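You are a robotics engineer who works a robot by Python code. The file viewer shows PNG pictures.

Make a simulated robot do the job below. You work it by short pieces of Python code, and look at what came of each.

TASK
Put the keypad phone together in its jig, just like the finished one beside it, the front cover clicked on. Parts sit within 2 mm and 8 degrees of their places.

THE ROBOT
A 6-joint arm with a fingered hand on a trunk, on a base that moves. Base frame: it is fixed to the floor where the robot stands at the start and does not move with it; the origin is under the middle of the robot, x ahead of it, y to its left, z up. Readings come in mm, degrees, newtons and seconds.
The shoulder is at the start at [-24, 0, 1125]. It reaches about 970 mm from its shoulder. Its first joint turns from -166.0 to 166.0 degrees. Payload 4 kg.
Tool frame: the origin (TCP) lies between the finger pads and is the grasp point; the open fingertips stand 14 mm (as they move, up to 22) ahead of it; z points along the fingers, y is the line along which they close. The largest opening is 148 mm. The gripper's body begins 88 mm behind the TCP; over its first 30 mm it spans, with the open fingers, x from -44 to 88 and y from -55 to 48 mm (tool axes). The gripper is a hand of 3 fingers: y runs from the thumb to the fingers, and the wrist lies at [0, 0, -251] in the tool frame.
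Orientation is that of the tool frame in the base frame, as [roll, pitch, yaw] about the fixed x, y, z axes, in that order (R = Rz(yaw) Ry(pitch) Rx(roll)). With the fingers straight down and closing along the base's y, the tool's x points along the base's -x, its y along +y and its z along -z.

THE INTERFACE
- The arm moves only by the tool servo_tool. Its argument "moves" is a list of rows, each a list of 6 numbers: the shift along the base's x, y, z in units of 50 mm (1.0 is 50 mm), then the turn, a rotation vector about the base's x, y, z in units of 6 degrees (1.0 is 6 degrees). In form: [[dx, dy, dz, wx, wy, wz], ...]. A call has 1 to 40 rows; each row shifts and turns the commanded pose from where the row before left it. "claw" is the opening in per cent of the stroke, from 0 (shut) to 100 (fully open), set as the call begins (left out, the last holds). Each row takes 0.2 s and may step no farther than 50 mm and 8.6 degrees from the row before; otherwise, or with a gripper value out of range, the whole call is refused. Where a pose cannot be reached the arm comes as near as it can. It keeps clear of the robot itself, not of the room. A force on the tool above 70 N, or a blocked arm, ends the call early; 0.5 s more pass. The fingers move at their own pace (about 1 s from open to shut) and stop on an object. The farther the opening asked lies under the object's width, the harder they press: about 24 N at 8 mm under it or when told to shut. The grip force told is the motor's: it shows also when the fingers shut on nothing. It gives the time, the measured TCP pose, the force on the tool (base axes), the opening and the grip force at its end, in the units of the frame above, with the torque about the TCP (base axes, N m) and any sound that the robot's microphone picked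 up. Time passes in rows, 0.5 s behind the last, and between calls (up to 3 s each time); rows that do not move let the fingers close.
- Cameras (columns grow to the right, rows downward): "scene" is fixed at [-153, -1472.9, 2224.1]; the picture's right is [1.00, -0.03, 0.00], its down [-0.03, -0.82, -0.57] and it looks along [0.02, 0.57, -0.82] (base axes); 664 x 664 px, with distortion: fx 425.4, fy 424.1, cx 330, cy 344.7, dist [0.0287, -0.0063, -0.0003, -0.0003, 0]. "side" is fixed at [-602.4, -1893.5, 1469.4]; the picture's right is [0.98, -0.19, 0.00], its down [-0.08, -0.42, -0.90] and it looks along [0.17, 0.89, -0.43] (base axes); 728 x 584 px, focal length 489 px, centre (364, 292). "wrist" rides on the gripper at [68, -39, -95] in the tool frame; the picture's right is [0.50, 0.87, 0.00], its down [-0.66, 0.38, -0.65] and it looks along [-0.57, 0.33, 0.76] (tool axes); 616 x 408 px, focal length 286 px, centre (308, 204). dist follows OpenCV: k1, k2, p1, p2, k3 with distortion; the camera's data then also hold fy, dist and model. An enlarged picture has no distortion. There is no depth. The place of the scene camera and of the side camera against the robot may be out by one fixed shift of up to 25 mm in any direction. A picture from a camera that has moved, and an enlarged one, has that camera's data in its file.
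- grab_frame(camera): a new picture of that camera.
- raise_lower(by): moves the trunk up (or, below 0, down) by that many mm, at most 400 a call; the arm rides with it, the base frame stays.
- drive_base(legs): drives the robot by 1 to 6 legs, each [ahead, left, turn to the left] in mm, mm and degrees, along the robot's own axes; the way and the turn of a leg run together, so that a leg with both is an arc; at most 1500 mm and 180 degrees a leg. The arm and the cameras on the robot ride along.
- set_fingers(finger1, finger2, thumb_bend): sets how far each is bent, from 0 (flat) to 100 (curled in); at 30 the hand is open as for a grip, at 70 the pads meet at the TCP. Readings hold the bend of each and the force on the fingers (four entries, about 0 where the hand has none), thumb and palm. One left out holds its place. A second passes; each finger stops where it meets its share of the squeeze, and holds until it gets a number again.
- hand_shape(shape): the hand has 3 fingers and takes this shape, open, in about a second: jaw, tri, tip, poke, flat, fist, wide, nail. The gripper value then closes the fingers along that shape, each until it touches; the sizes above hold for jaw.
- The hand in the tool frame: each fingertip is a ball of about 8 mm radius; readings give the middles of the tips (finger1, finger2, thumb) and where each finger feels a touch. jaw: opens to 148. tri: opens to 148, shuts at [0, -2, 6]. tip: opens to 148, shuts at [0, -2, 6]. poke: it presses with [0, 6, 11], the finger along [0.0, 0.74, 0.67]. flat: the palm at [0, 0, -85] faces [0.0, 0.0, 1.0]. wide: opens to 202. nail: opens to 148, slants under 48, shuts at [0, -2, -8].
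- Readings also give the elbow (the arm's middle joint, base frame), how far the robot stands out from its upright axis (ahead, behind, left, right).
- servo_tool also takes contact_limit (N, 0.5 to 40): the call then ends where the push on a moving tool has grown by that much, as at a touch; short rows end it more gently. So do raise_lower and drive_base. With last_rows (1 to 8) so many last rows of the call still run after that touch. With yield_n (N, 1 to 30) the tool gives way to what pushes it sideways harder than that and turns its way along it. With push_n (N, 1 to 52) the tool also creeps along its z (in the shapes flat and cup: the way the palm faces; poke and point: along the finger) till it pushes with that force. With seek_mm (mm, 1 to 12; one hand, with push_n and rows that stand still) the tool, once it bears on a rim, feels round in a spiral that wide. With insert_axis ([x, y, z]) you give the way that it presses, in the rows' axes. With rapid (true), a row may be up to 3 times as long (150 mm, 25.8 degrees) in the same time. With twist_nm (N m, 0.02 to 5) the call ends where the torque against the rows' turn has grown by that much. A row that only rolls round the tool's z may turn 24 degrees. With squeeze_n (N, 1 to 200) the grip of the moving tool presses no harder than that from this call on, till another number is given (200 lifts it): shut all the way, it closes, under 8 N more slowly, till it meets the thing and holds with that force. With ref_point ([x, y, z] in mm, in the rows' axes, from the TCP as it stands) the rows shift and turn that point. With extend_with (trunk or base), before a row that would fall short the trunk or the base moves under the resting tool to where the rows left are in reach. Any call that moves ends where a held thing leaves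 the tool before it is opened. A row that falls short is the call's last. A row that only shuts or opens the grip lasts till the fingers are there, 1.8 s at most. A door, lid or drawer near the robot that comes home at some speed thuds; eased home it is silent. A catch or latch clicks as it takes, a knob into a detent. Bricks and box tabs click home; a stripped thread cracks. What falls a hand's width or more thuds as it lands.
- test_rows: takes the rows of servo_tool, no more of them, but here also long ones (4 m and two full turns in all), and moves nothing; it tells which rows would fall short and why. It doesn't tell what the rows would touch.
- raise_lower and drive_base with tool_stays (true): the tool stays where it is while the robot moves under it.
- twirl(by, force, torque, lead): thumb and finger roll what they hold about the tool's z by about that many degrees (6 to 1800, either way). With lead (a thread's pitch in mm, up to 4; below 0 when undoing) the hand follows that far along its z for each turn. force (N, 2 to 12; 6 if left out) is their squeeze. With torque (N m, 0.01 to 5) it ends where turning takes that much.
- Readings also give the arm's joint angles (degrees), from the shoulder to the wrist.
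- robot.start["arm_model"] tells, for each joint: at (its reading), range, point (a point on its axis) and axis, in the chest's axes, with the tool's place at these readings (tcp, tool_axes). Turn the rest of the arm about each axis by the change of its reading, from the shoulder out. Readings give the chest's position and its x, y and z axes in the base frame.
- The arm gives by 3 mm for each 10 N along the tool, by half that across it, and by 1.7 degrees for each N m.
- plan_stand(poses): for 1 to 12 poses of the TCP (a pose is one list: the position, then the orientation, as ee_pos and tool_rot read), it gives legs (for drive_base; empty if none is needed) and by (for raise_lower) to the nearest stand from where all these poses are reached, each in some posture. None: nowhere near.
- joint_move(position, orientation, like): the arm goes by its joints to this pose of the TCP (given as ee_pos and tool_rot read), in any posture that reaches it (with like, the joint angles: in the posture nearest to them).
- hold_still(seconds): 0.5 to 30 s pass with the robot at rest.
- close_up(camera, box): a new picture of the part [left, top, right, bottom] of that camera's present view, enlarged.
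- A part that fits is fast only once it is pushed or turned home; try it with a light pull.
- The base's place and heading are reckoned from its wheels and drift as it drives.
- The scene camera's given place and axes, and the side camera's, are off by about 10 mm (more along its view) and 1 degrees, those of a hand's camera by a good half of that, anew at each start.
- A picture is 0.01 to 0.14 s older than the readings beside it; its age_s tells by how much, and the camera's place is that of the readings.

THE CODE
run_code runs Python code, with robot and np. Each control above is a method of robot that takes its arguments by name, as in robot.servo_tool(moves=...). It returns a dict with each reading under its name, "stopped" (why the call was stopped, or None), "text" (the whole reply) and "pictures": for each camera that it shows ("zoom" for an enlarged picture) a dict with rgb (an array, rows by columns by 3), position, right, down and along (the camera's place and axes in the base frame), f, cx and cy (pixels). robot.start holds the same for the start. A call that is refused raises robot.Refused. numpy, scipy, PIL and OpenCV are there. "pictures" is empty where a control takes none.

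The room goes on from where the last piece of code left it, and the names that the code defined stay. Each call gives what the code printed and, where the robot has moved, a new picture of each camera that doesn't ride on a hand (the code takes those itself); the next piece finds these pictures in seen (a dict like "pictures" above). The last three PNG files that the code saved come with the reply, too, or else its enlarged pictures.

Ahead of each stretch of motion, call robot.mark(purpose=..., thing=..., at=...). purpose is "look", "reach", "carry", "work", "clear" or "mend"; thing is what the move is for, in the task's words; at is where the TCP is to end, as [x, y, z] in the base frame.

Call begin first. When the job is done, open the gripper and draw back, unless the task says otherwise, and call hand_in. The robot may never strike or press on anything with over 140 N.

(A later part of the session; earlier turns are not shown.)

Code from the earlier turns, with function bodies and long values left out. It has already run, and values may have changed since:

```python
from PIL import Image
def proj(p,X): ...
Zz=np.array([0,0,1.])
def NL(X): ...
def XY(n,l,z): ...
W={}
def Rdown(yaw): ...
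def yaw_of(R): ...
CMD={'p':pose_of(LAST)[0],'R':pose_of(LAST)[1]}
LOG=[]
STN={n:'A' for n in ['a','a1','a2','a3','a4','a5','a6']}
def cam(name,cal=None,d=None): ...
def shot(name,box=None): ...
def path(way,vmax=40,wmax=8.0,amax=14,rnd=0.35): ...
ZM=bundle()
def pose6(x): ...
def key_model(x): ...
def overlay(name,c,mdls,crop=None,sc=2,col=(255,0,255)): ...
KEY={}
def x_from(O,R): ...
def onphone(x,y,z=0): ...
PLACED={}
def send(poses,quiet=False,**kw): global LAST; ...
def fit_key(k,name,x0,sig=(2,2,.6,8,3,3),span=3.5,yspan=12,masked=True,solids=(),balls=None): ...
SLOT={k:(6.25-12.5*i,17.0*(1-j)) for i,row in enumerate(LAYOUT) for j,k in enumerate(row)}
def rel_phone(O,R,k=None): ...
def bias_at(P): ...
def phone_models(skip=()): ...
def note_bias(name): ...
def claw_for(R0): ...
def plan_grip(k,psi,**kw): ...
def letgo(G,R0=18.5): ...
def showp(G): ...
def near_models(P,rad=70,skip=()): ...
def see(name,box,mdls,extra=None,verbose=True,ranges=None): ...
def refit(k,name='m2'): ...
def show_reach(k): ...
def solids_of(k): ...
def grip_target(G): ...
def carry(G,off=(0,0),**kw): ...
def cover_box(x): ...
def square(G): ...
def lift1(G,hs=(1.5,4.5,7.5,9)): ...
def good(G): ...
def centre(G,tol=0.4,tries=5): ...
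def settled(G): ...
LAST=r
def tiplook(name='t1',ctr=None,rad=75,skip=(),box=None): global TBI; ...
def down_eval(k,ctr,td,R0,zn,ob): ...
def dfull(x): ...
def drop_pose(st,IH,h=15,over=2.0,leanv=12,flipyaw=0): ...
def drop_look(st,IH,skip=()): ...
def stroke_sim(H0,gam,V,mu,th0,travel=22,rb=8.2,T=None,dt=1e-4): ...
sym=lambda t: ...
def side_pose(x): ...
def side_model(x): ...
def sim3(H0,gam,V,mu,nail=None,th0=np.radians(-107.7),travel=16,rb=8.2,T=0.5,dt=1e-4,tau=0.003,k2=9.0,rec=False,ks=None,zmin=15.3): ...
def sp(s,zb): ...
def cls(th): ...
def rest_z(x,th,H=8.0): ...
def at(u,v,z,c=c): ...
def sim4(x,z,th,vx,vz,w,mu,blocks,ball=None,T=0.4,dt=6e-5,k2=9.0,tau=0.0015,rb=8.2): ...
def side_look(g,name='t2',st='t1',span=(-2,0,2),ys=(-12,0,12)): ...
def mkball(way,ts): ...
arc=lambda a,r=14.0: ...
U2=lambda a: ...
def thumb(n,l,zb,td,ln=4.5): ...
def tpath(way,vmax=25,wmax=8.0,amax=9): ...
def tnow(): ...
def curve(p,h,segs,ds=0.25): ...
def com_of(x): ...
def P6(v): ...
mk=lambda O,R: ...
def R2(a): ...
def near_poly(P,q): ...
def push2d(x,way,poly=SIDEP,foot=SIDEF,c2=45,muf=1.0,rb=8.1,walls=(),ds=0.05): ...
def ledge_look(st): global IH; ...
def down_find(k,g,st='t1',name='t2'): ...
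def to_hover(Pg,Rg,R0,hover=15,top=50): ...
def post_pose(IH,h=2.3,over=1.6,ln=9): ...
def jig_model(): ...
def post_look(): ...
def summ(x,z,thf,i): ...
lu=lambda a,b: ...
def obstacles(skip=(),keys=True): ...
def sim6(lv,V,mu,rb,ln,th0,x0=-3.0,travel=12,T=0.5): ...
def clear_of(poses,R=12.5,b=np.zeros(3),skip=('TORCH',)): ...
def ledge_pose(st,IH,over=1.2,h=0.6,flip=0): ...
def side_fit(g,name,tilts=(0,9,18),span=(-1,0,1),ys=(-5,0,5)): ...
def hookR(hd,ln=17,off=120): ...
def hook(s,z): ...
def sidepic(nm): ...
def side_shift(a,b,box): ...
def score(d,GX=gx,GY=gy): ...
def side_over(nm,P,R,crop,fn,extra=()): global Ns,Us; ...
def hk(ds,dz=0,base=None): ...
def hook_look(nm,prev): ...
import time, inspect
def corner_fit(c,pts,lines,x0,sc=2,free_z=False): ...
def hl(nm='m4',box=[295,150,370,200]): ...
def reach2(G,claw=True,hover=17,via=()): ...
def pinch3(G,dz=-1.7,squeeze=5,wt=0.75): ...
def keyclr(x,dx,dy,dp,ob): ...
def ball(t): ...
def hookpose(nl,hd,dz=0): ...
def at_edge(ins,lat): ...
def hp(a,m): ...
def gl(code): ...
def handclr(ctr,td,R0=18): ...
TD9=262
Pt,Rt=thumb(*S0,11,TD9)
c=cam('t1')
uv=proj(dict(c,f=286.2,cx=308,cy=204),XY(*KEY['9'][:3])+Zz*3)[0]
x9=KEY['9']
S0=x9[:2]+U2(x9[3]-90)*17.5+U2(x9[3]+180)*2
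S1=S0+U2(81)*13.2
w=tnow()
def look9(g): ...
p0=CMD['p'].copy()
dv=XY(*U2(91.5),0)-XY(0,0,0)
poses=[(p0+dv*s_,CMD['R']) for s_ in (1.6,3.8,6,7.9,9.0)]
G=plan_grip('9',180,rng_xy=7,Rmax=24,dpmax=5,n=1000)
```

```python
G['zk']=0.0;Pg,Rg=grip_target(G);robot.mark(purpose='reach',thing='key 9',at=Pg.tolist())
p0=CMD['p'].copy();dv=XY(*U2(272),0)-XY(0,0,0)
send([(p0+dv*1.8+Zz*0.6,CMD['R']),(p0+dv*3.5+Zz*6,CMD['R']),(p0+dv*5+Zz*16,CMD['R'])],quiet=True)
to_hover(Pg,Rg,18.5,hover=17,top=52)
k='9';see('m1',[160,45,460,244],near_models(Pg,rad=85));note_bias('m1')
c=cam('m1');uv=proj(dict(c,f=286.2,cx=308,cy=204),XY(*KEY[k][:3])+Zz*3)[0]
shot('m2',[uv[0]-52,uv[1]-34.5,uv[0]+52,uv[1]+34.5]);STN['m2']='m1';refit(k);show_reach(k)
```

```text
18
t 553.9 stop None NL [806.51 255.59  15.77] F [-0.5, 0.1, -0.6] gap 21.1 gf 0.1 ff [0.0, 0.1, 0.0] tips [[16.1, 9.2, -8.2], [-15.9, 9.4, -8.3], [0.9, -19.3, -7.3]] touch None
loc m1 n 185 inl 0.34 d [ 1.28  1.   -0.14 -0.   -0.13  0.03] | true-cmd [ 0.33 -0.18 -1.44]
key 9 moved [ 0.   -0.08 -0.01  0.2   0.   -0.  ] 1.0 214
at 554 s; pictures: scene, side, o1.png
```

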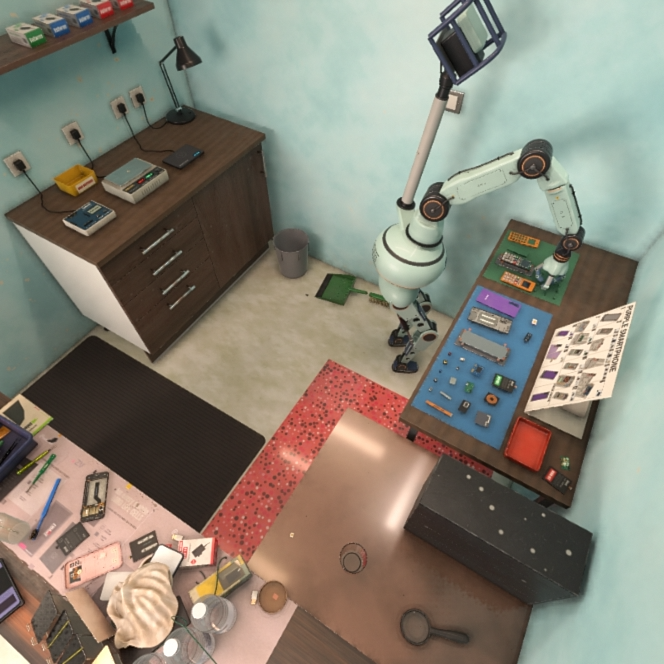

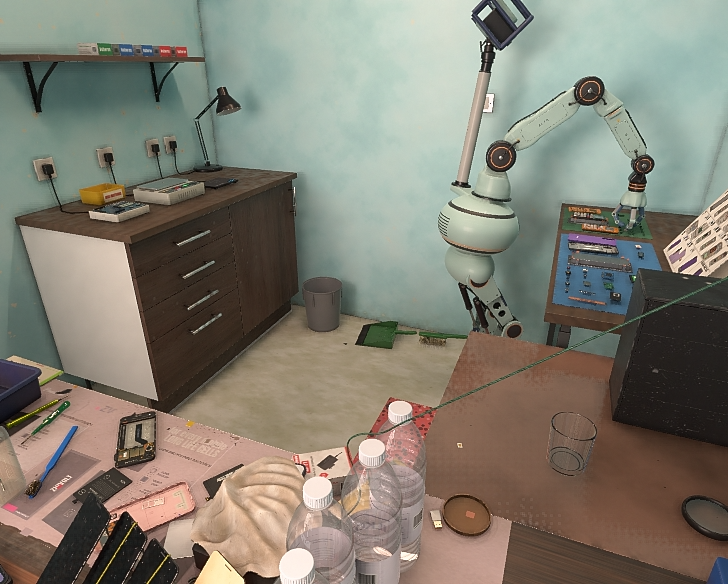

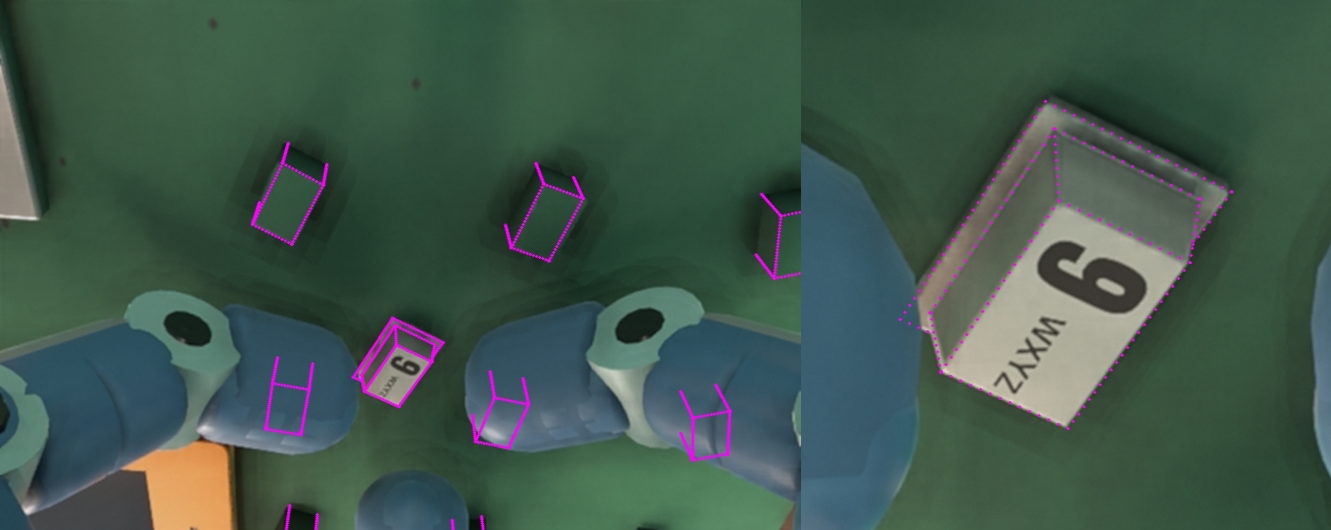

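```python
G['p']=np.array([0,0,0,18.5]);info=pinch3(G,dz=-1.6)
if info:
    print(G['ih'][0],square(G),good(G))
    if info['ncc']>0.85 and abs(square(G))<5 and 8<LAST['finger_gap']<13.5:
        ok=lift1(G,hs=(0.3,1.1,2.3,3.8,5.5,6.8));print(ok,settled(G) if not LAST['stopped'] else None,square(G))
```

```text
t 555.0 stop None NL [807.99 254.41   0.37] F [-0.2, 0.5, 5.4] gap 21.4 gf 0.0 ff [1.8, 1.4, 1.8] tips [[16.1, 9.2, -8.2], [-15.9, 9.4, -8.3], [0.9, -19.3, -7.3]] touch [[13.2, 8.8, 0.2], [-14.8, 8.6, 0.9], [-0.3, -18.7, 0.3]]
t 556.1 stop None NL [808.63 254.34   0.27] F [-0.4, 0.12, 4.38] gap 10.3 gf 5.7 ff [6.7, 6.7, 3.8] tips [[11.1, 6.1, -8.3], [-11.9, 6.0, -7.6], [0.0, -12.6, -7.5]] touch [[8.9, 4.4, -1.0], [-8.7, 3.5, -0.5], [0.1, -7.3, -2.0]]
in hand 9 [ 0.17 -1.96 -0.11] rot [ 2.83  0.6  -0.17] {'ncc0': 0.75, 'ncc': 0.96, 'vis': 0.79, 'n': 110, 'inl': 0.97}
grip good: True turn -0.2
[ 0.17 -1.96 -0.11] -0.1728464175909416 True
t 557.6 stop None NL [807.15 255.53   4.07] F [-0.3, 0.4, 0.2] gap 11.2 gf 4.8 ff [3.9, 4.0, 3.5] tips [[11.8, 7.5, -8.7], [-11.5, 6.3, -9.2], [0.0, -12.7, -8.7]] touch [[6.4, 2.4, -1.4], [-7.8, 3.1, -1.8], [0.1, -7.1, -1.5]]
in hand 9 [-0.22 -1.77 -0.11] rot [ 0.36 -0.58 -0.1 ] {'ncc0': 0.77, 'ncc': 0.96, 'vis': 0.8, 'n': 120, 'inl': 0.91}
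   apparent shift [-0.39  0.19 -0.  ]
True True -0.2572943777398489
at 558 s; pictures: scene, side, o2.png, o3.png
```

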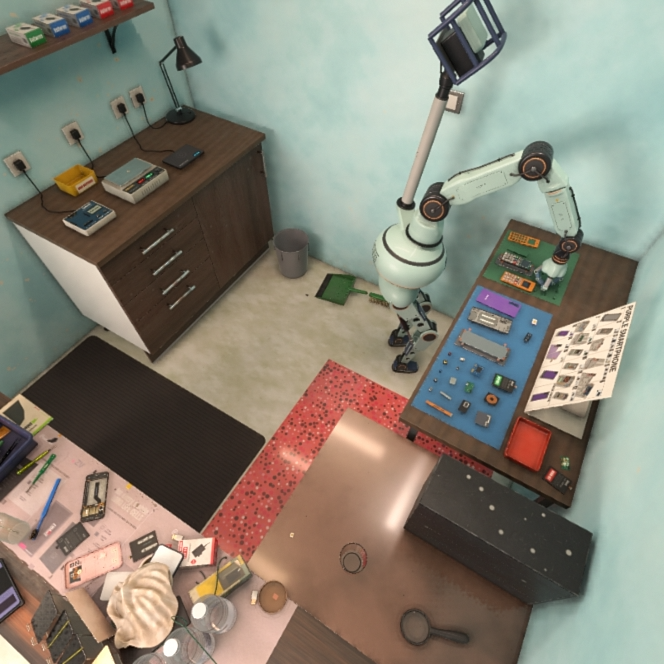

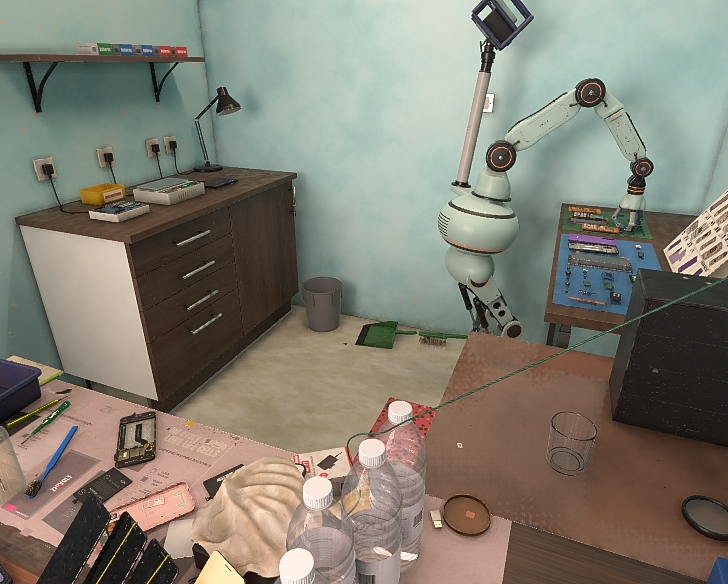

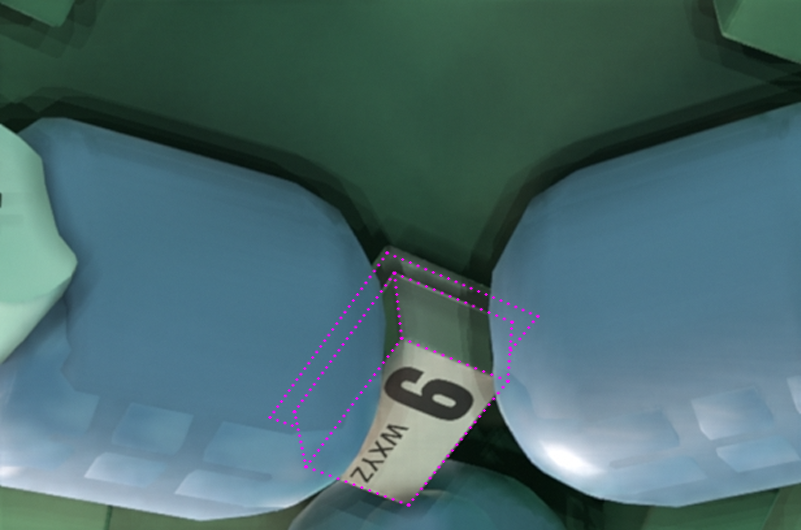

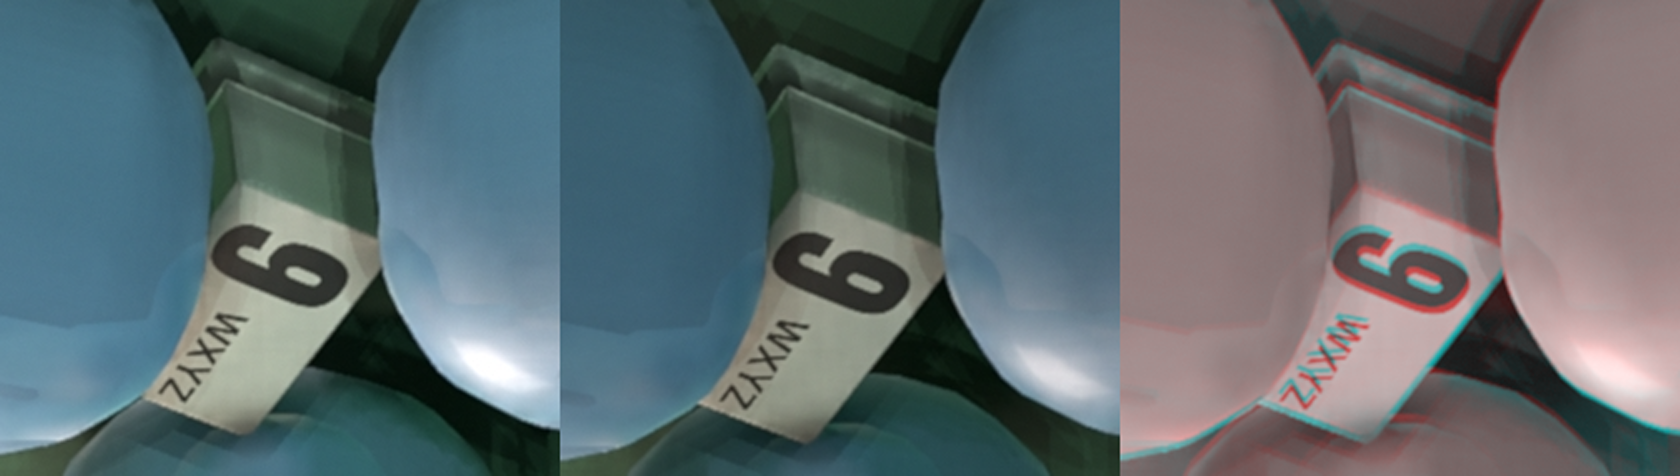

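```python
res=carry(G)
if res is not None: print(centre(G,tol=0.35));showp(G)
```

```text
rows 19 release z 7.0
t 561.6 stop None NL [624.04 300.09  36.47] F [-0.5, -0.3, 0.2] gap 11.2 gf 5.0 ff [3.8, 3.9, 3.6] tips [[11.8, 7.5, -8.7], [-11.5, 6.3, -9.2], [0.0, -12.7, -8.7]] touch [[8.3, 2.2, -2.2], [-6.7, 3.1, -2.3], [-0.2, -6.6, -2.0]]
loc p1 n 247 inl 0.67 d [-1.45  1.69 -0.19 -0.09 -0.08  0.15] | true-cmd [-1.03 -0.21 -1.44]
  key vs pocket [-0.61  0.5   7.31  0.39  3.16  0.35] | in hand [-0.22 -1.71  0.01] ncc 0.96 loc 247 0.67 | ff [3.8, 3.9, 3.6] Fz 0.2 tz 7.3
  key vs pocket [-0.13 -0.11  6.61  0.39  3.16  0.38] | in hand [-0.23 -1.7   0.01] ncc 0.96 loc 242 0.66 | ff [3.8, 3.8, 3.5] Fz -0.2 tz 6.6
True
at 562 s; pictures: scene, side, o2.png
```

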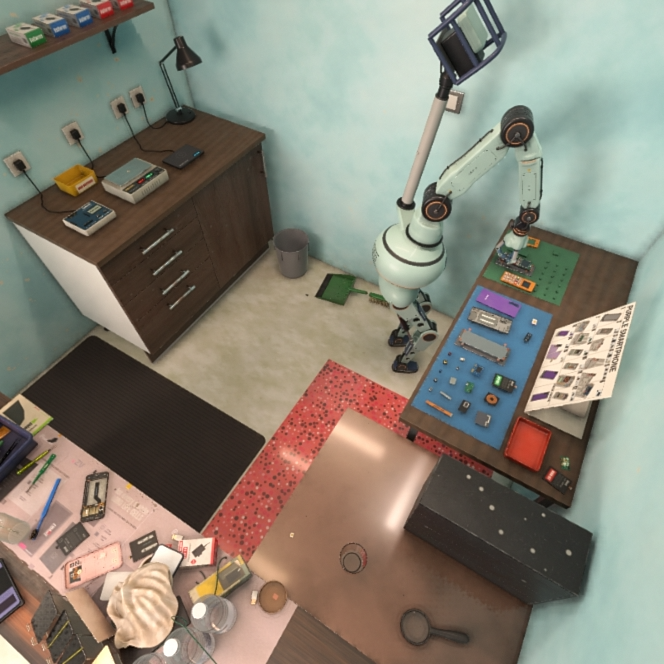

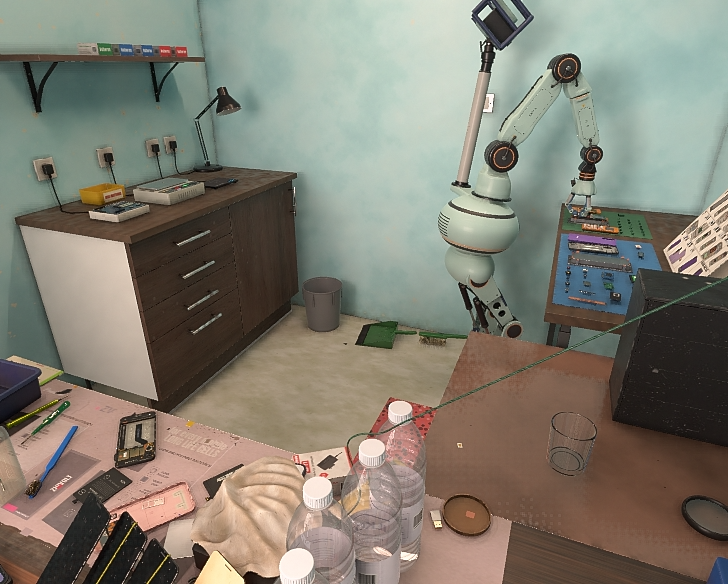

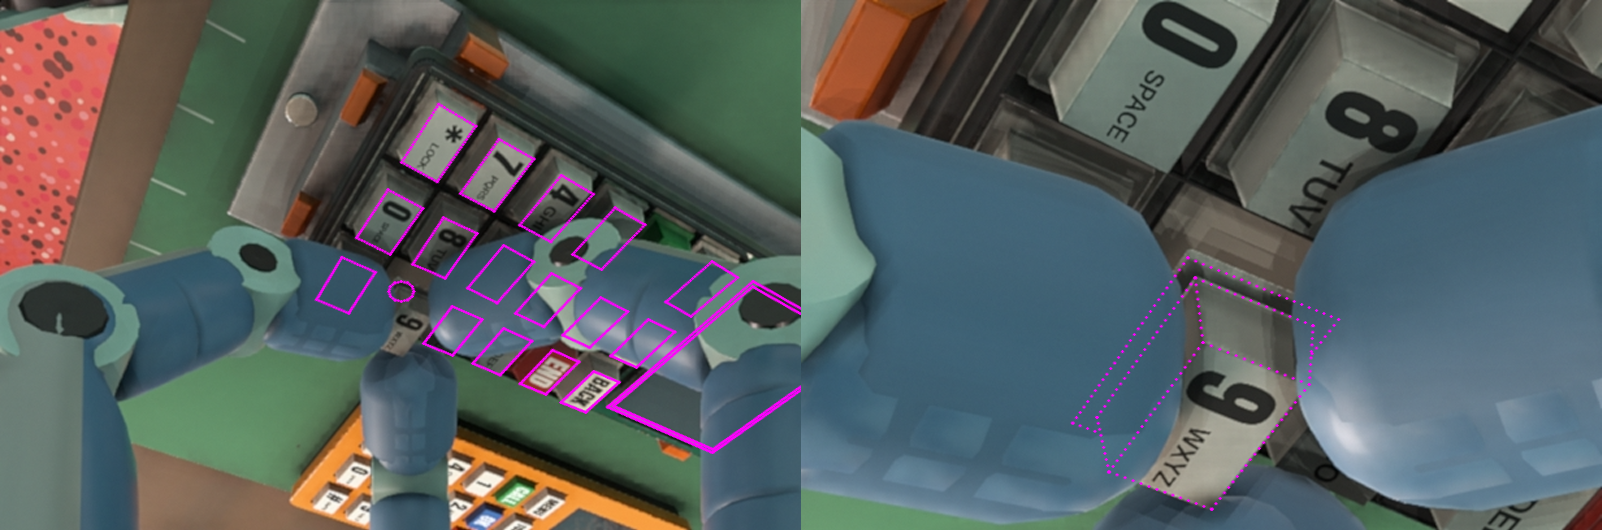

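```python
ok=letgo(G,16.5)
```

```text
t 563.4 stop None NL [623.48 297.46  34.47] F [0.12, -0.07, 0.02] gap 17.1 gf 0.1 ff [0.1, 0.0, 0.1] tips [[13.6, 8.4, -8.8], [-14.4, 8.1, -9.6], [0.3, -15.8, -9.1]] touch None
LANDED 9 free fit [-0.37  1.34  0.82  1.75  0.22  0.47] final [ 0.01  0.65 -0.    0.74 -0.08  0.31] {'ncc0': 0.77, 'ncc': 0.97, 'vis': 0.99, 'n': 219, 'inl': 0.87} OK
at 563 s; pictures: scene, side, o3.png
```

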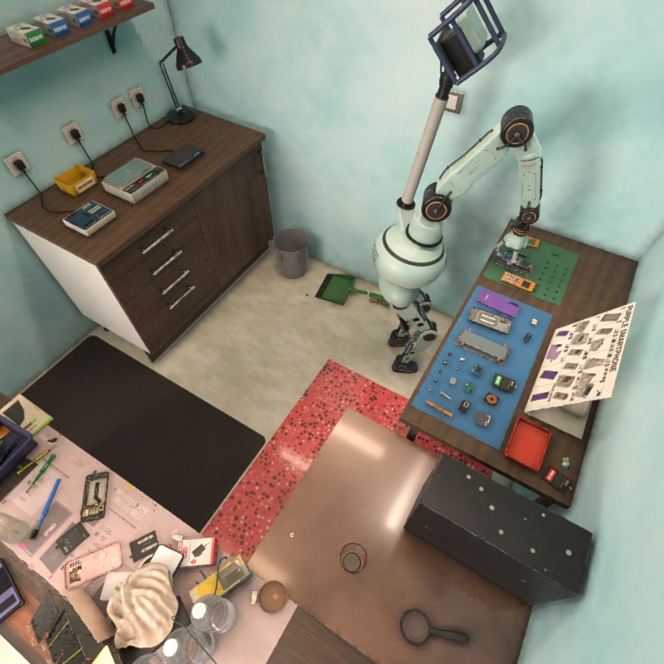

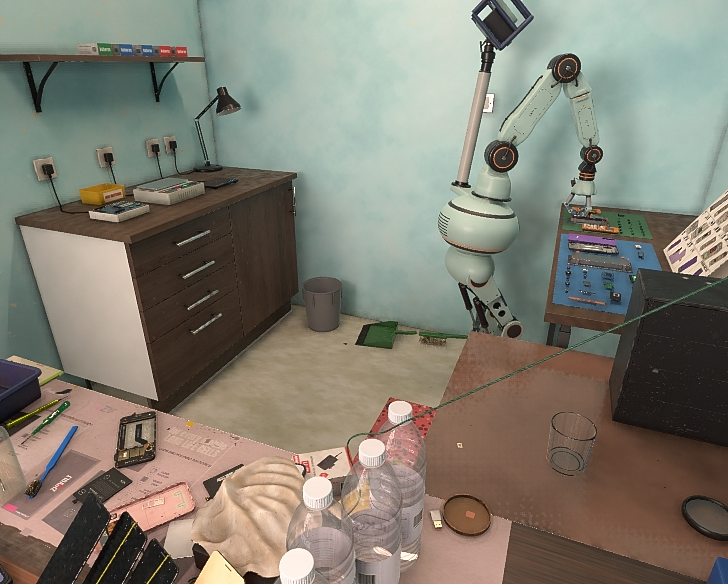

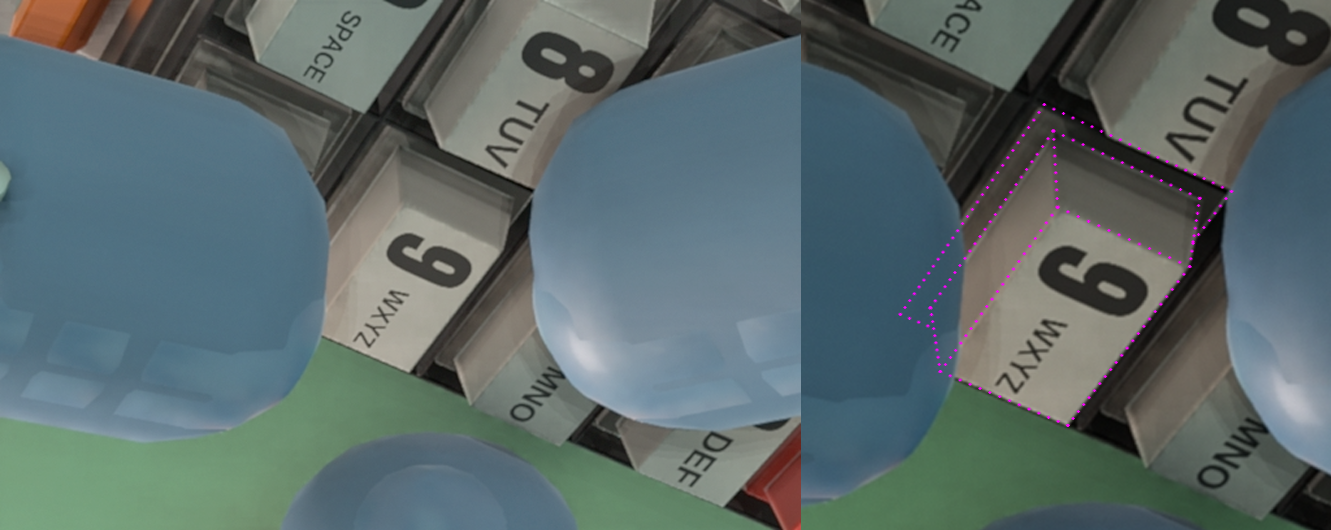

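```python
for i_ in range(0,16):
    l_=LOG[i_];r_=l_[2];print(i_,round(r_['t'],1),r_.get('shape'),(NL(l_[0][0])-[0,0,ZM]).round(1),round(yaw_of(l_[0][1]),1),l_[1],'gap',r_['finger_gap'],'gf',r_['gripper_force'],[r_['finger forces'][j] for j in(0,1,4)],r_['fingertips'],r_.get('touch'),r_['contact_force'])
seen_=set()
for l_ in LOG:
    r_=l_[2]
    if 30<r_['finger_gap']<140 and (r_['shape'],round(r_['finger_gap']/4)) not in seen_:
        seen_.add((r_['shape'],round(r_['finger_gap']/4)));print(r_['shape'],r_['finger_gap'],r_['fingertips'])
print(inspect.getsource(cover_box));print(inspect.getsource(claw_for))
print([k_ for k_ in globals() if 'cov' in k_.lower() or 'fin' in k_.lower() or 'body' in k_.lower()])
```

```text
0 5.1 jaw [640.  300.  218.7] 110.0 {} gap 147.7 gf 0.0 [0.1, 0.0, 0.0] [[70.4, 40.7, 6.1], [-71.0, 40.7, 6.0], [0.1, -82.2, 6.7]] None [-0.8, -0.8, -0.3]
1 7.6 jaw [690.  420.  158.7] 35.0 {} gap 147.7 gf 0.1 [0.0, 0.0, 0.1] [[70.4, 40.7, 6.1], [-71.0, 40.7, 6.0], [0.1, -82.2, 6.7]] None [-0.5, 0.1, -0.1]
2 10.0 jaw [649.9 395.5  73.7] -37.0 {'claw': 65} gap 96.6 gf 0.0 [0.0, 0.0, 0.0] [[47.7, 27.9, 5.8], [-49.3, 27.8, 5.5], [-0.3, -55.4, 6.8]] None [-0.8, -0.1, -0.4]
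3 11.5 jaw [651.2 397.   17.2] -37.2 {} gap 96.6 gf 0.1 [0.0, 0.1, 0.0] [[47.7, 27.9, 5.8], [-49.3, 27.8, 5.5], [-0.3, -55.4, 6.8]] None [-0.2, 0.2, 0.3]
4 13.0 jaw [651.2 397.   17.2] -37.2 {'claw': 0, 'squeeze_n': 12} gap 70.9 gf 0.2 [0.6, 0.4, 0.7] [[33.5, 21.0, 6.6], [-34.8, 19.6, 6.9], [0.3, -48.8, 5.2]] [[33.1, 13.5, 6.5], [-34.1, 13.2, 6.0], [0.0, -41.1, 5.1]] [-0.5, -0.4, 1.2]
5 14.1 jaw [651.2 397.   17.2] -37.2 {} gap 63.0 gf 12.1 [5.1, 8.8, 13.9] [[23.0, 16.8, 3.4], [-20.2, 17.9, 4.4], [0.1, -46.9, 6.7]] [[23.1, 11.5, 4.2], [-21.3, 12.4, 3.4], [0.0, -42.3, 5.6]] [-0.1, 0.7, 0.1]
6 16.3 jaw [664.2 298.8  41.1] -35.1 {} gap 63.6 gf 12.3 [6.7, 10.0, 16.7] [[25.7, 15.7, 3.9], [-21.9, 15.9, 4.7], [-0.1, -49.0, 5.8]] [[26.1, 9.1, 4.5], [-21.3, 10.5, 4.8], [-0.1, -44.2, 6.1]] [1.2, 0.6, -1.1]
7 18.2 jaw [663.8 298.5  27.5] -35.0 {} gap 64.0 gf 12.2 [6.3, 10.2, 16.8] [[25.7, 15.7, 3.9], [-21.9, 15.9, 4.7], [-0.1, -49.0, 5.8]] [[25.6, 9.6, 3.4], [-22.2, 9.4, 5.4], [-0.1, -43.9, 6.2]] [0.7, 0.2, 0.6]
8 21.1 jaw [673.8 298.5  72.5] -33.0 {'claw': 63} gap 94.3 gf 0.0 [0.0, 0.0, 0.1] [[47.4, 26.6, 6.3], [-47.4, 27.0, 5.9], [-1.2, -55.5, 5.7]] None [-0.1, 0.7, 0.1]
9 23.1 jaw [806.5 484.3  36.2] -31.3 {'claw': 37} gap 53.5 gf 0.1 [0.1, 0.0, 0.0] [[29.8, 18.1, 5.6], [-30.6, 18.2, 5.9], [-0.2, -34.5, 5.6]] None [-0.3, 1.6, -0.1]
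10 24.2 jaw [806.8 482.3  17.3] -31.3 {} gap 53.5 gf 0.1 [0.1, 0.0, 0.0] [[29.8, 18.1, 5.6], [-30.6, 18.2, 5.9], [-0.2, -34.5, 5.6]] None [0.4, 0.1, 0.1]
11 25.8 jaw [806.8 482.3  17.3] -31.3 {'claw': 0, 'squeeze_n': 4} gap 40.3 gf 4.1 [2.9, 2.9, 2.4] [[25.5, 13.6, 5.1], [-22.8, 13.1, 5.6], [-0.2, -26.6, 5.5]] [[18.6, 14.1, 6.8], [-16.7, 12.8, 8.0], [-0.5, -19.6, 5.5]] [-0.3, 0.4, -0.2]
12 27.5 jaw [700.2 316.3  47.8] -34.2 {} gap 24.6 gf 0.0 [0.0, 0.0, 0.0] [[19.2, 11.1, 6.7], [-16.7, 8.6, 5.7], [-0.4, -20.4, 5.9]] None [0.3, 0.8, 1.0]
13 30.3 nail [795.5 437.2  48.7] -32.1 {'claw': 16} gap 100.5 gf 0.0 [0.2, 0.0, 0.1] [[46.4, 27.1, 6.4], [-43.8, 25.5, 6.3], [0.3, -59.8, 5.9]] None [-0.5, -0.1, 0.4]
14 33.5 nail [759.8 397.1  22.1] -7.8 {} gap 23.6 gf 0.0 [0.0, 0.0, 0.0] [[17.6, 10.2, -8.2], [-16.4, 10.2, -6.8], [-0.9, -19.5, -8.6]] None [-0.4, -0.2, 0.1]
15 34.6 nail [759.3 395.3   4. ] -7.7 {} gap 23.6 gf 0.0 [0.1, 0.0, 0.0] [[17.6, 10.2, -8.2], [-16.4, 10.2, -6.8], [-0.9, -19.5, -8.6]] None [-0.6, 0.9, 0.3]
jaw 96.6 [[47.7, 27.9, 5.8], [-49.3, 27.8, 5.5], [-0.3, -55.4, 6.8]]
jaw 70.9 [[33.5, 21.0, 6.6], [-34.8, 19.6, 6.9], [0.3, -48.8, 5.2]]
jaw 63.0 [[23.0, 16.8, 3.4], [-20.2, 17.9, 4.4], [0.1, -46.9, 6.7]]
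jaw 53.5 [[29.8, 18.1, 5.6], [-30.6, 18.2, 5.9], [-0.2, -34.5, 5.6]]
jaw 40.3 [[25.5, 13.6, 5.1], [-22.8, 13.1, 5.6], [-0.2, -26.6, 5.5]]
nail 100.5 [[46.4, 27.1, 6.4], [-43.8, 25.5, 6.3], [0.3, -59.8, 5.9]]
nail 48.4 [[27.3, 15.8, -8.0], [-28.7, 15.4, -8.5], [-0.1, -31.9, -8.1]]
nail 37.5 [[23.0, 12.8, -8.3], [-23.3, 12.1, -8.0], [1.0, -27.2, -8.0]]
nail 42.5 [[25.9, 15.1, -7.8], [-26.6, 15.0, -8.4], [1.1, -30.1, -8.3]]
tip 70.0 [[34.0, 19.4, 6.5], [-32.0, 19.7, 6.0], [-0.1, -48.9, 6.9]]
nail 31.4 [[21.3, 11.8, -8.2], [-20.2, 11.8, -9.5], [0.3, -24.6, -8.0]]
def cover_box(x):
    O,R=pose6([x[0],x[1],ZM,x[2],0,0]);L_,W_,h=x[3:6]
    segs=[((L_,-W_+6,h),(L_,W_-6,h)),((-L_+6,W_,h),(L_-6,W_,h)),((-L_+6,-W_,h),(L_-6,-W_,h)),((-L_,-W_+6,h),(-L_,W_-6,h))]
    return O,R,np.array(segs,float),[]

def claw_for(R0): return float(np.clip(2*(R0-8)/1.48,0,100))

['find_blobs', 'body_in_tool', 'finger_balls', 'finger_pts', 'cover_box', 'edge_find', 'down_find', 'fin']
at 563 s; pictures: none, as the robot has not moved
```

```python
Pt=XY(645,328,ZM+64);Rt=Rdown(180+237);robot.mark(purpose='reach',thing='front cover',at=XY(619.5,494,ZM+14).tolist())
p0=CMD['p'].copy();send(path([(p0+Zz*16,CMD['R']),(Pt-bias_at(Pt),Rt)],vmax=30,amax=12))
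r=robot.hand_shape(shape='jaw');LAST=r;print(r['text'][:600])
li=see('p1',[130,60,490,298],phone_models());note_bias('p1')
Image.fromarray(overlay('p1',cam('p1'),phone_models(),sc=2.2)).save('o1.png')
shot('p0');STN['p0']='p1';Image.fromarray(W['p0']['rgb']).resize((1232,816),Image.LANCZOS).save('o2.png')
```

```text
t 564.9 stop None NL [645.06 329.6   62.57] F [0.3, 0.2, 0.5] gap 17.2 gf 0.0 ff [0.0, 0.0, 0.0] tips [[13.6, 8.4, -8.8], [-13.6, 8.1, -8.0], [0.9, -16.7, -9.2]] touch None
t: 565.8
ee_pos: [719.8, -77.2, 914.2]
tool_rot: [-179.8, -0.1, 56.8]
contact_force: [0.0, 0.3, 0.2]
moment: [0.02, -0.02, -0.03]
finger_gap: 140.6
gripper_force: 0.1
shape: jaw
bend: [31.0, 31.0, 33.0]
finger forces: [0.0, 0.0, 0.0, 0.0, 0.1, 0.0]
fingertips: [[70.0, 39.4, 7.1], [-69.0, 39.6, 7.0], [0.0, -79.7, 6.6]]
joint angles: [11.6, 16.6, 0.0, 127.6, 3.7, 28.6, 18.2]
elbow: [527.1, -32.3, 1450.9]
trunk travel left (down, up): [-275.0, 42.0]
robot x, y, heading: [371.2, -3.5, 0.0]
stands out: [436.0, 278.0, 357.0, 260.0]
chest position: [312.3, -0.9, 1129.3]
chest axes: [[0.9912, -0.0038,
loc p1 n 892 inl 0.73 d [-0.61  1.28 -0.09  0.01 -0.19  0.2 ] | true-cmd [-1.35 -0.12 -1.72]
at 566 s; pictures: scene, side, o1.png, o2.png
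```

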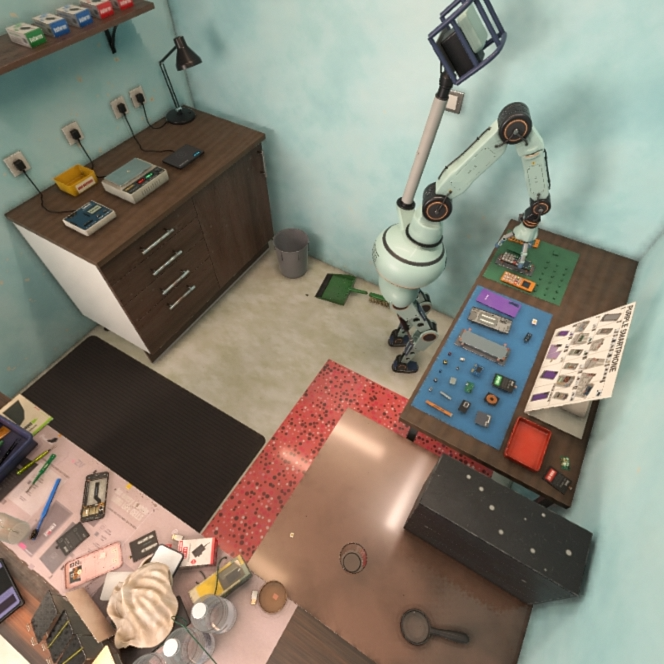

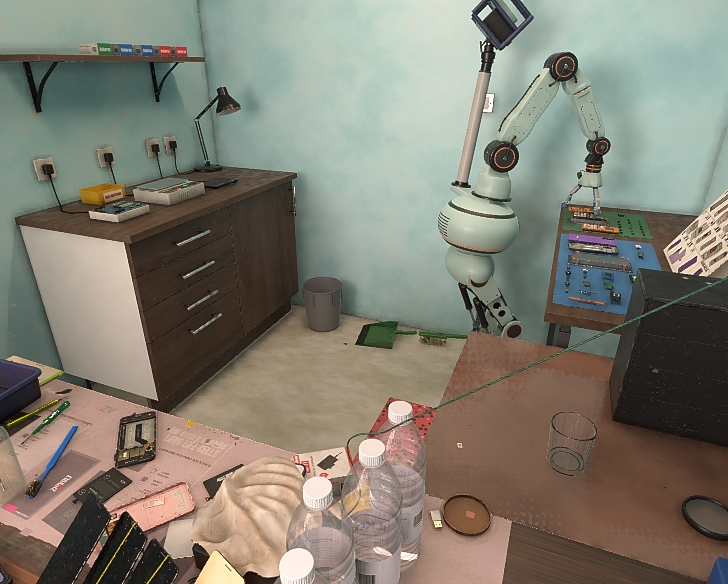

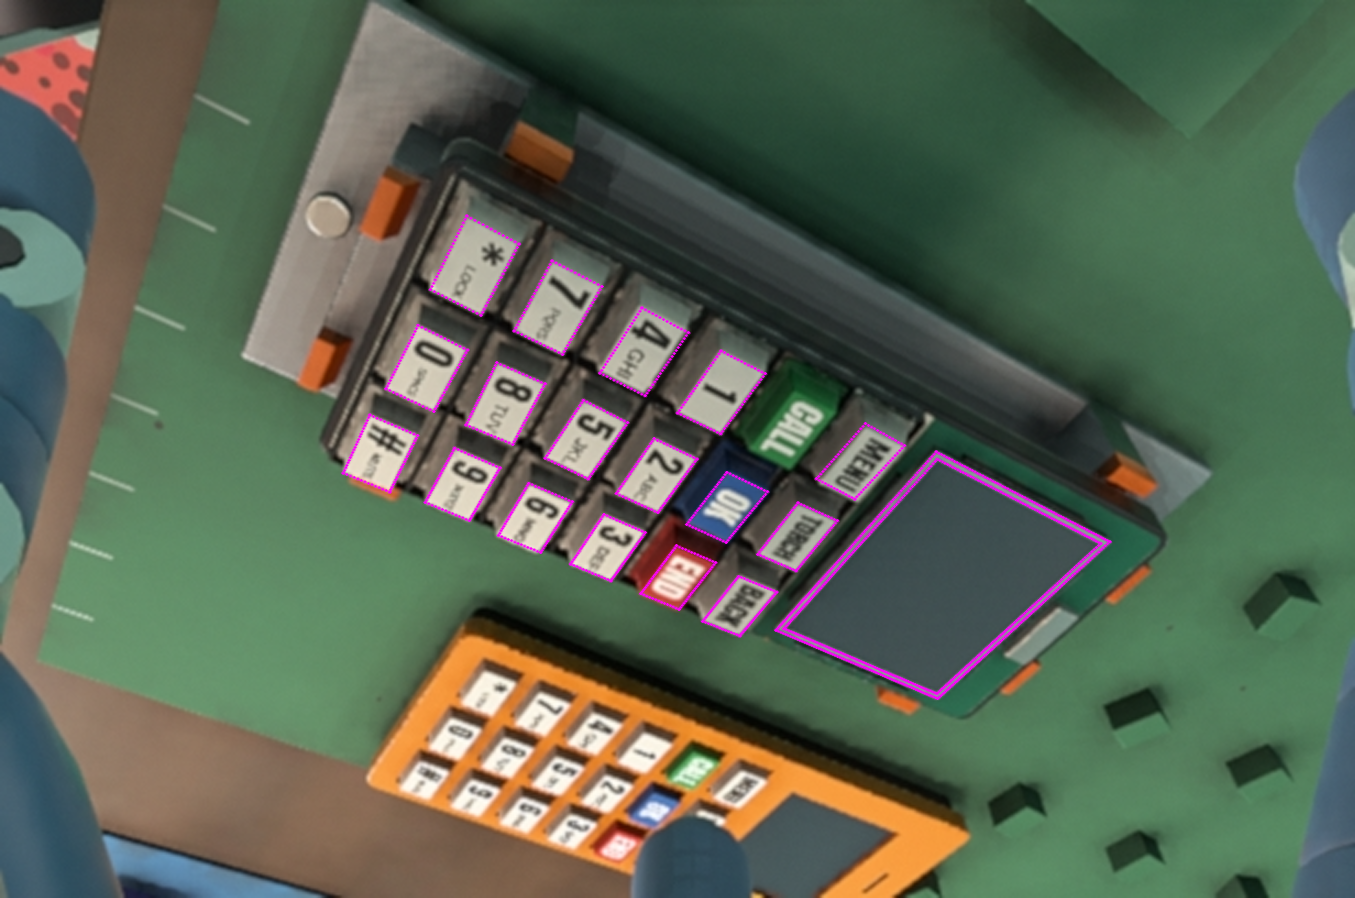

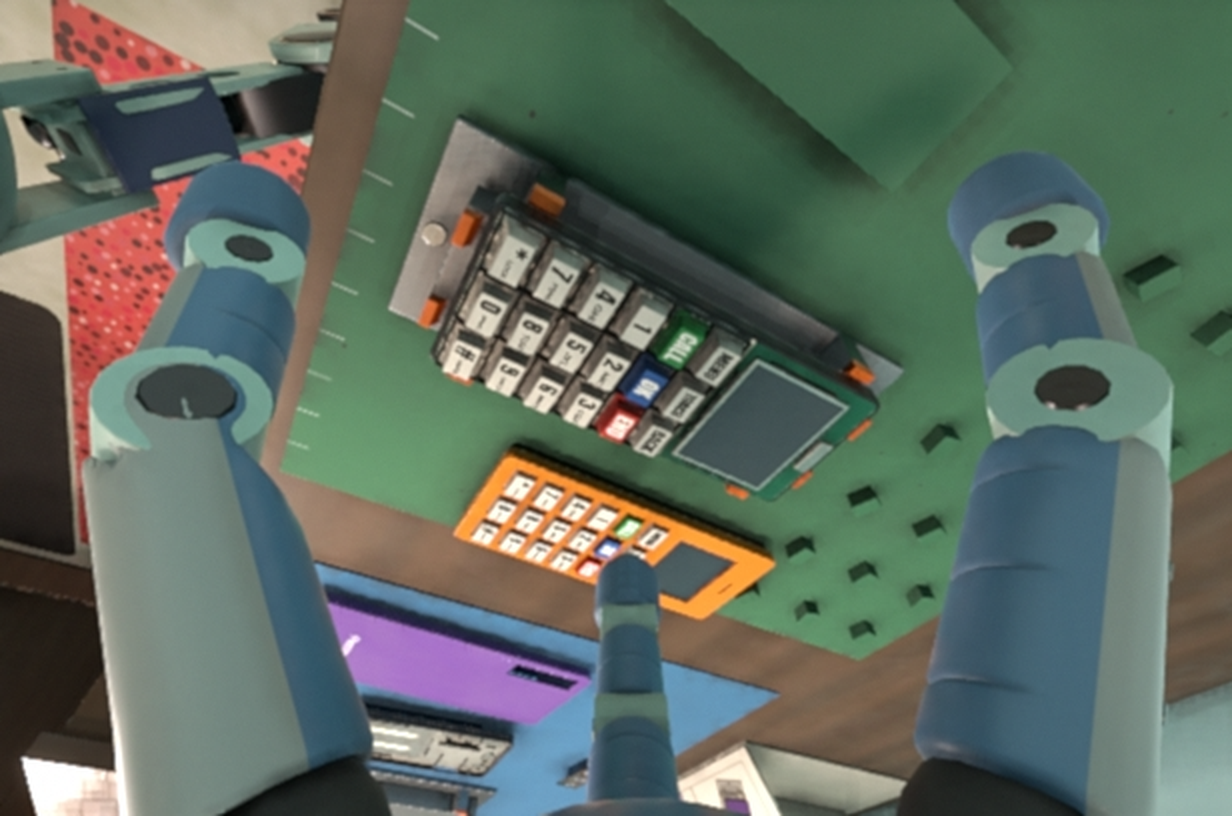

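```python
c=dict(cam('p1'),f=286.2,cx=308,cy=204)
NEW={}
for k_ in SLOT:
    uv=proj(c,onphone(*SLOT[k_],3)[0])[0];shot('q',[uv[0]-52,uv[1]-34.5,uv[0]+52,uv[1]+34.5]);STN['q']='p1'
    x0=x_from(*onphone(*SLOT[k_],0));x0[:2]=PLACED[k_][:2]
    xf,i1=fit_key(k_,'q',x0,sig=(3,3,.03,10,5,5),span=2.0,yspan=10,solids=solids_of(k_))
    x,i2=fit_key(k_,'q',x0,sig=(3,3,.03,10,.3,.3),span=2.0,yspan=10,solids=solids_of(k_));NEW[k_]=x
    print(f'{k_:6s}','tilt fit',rel_phone(*pose6(xf),k_).round(1),i1['ncc'],'| flat',rel_phone(*pose6(x),k_)[[0,1,5]].round(2),i2['ncc'],'| before',rel_phone(*pose6(PLACED[k_]),k_)[[0,1,5]].round(2))
ims=[]
for nm_,ctr in (('qa',(-45,0)),('qb',(-8,0)),('qc',(35,0))):
    uv=proj(c,onphone(*ctr,3)[0])[0];shot(nm_,[uv[0]-80,uv[1]-53,uv[0]+80,uv[1]+53]);STN[nm_]='p1'
    im_=(255*(W[nm_]['rgb']/255.)**0.75).astype(np.uint8);Image.fromarray(im_).resize((1232,816),Image.LANCZOS).save(f'o{len(ims)+1}.png');ims.append(1)
```

```text
MENU   tilt fit [ 0.3 -0.3 -0.   0.9 -0.1  0.4] 0.97 | flat [ 0.32 -0.28  0.2 ] 0.98 | before [-0.21  0.09 -1.79]
TORCH  tilt fit [-0.1  0.2  0.   0.7 -0.2  1.9] 0.98 | flat [-0.11  0.17  1.71] 0.98 | before [-0.07  0.2   1.33]
BACK   tilt fit [ 0.1  0.2 -0.   0.9 -1.1  1.9] 0.99 | flat [0.03 0.13 1.56] 0.99 | before [0.01 0.1  1.47]
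CALL   tilt fit [ 0.2 -0.3 -0.   0.9  0.9  0.3] 0.97 | flat [ 0.25 -0.3  -0.02] 0.98 | before [ 0.34 -0.38  0.03]
OK     tilt fit [-0.2  0.   0.   1.4 -2.4  0.6] 0.96 | flat [-0.38 -0.06  0.67] 0.96 | before [-0.39 -0.19 -0.22]
END    tilt fit [0.2 0.3 0.  0.8 1.  0.1] 0.98 | flat [ 0.28  0.24 -0.15] 0.99 | before [0.38 0.35 0.34]
1      tilt fit [ 0.5  0.1 -0.   1.  -1.3  0.8] 0.98 | flat [0.43 0.06 0.62] 0.99 | before [ 0.37 -0.01 -0.19]
2      tilt fit [-0.6 -0.2  0.   0.9  1.9  0.5] 0.98 | flat [-0.45 -0.19  0.58] 0.99 | before [-0.24 -0.31  0.12]
3      tilt fit [ 0.1  0.5 -0.   0.6 -0.9  1.4] 0.98 | flat [0.05 0.47 1.24] 0.98 | before [0.08 0.42 0.67]
4      tilt fit [-0.3  0.6 -0.   1.3  0.9 -0.1] 0.98 | flat [-0.21  0.53 -0.11] 0.98 | before [ 0.25  0.29 -0.77]
5      tilt fit [-0.1  0.3 -0.   0.9  0.6 -1.5] 1.0 | flat [-0.06  0.26 -1.6 ] 1.0 | before [ 0.05  0.16 -1.59]
6      tilt fit [-0.3 -0.1 -0.   0.6  0.7 -1.4] 0.98 | flat [-0.21 -0.16 -1.51] 0.98 | before [-0.08  0.2   1.32]
7      tilt fit [-0.5  0.4 -0.   1.1  0.3  0.2] 0.99 | flat [-0.52  0.37  0.01] 0.99 | before [-0.52  0.41  0.17]
8      tilt fit [-0.1  0.  -0.   0.6 -1.8  2.8] 0.98 | flat [-0.2   0.02  2.89] 0.99 | before [-0.34  0.08  1.95]
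9      tilt fit [ 0.2  0.6 -0.   0.6 -0.7  0.2] 0.99 | flat [0.19 0.6  0.18] 0.99 | before [0.01 0.65 0.31]
*      tilt fit [-0.3  0.4 -0.  -0.4  1.4 -1.1] 0.99 | flat [-0.25  0.39 -1.12] 0.99 | before [-0.03  0.37 -0.81]
0      tilt fit [ 0.3 -0.2 -0.   0.5 -1.1 -0.4] 0.99 | flat [ 0.31 -0.25 -0.36] 0.99 | before [ 0.35 -0.1  -1.  ]
#      tilt fit [-0.3 -0.  -0.   0.6  0.4  0.5] 0.99 | flat [-0.36 -0.05  0.25] 0.99 | before [-0.25 -0.25  0.59]
at 566 s; pictures: o1.png, o2.png, o3.png
```

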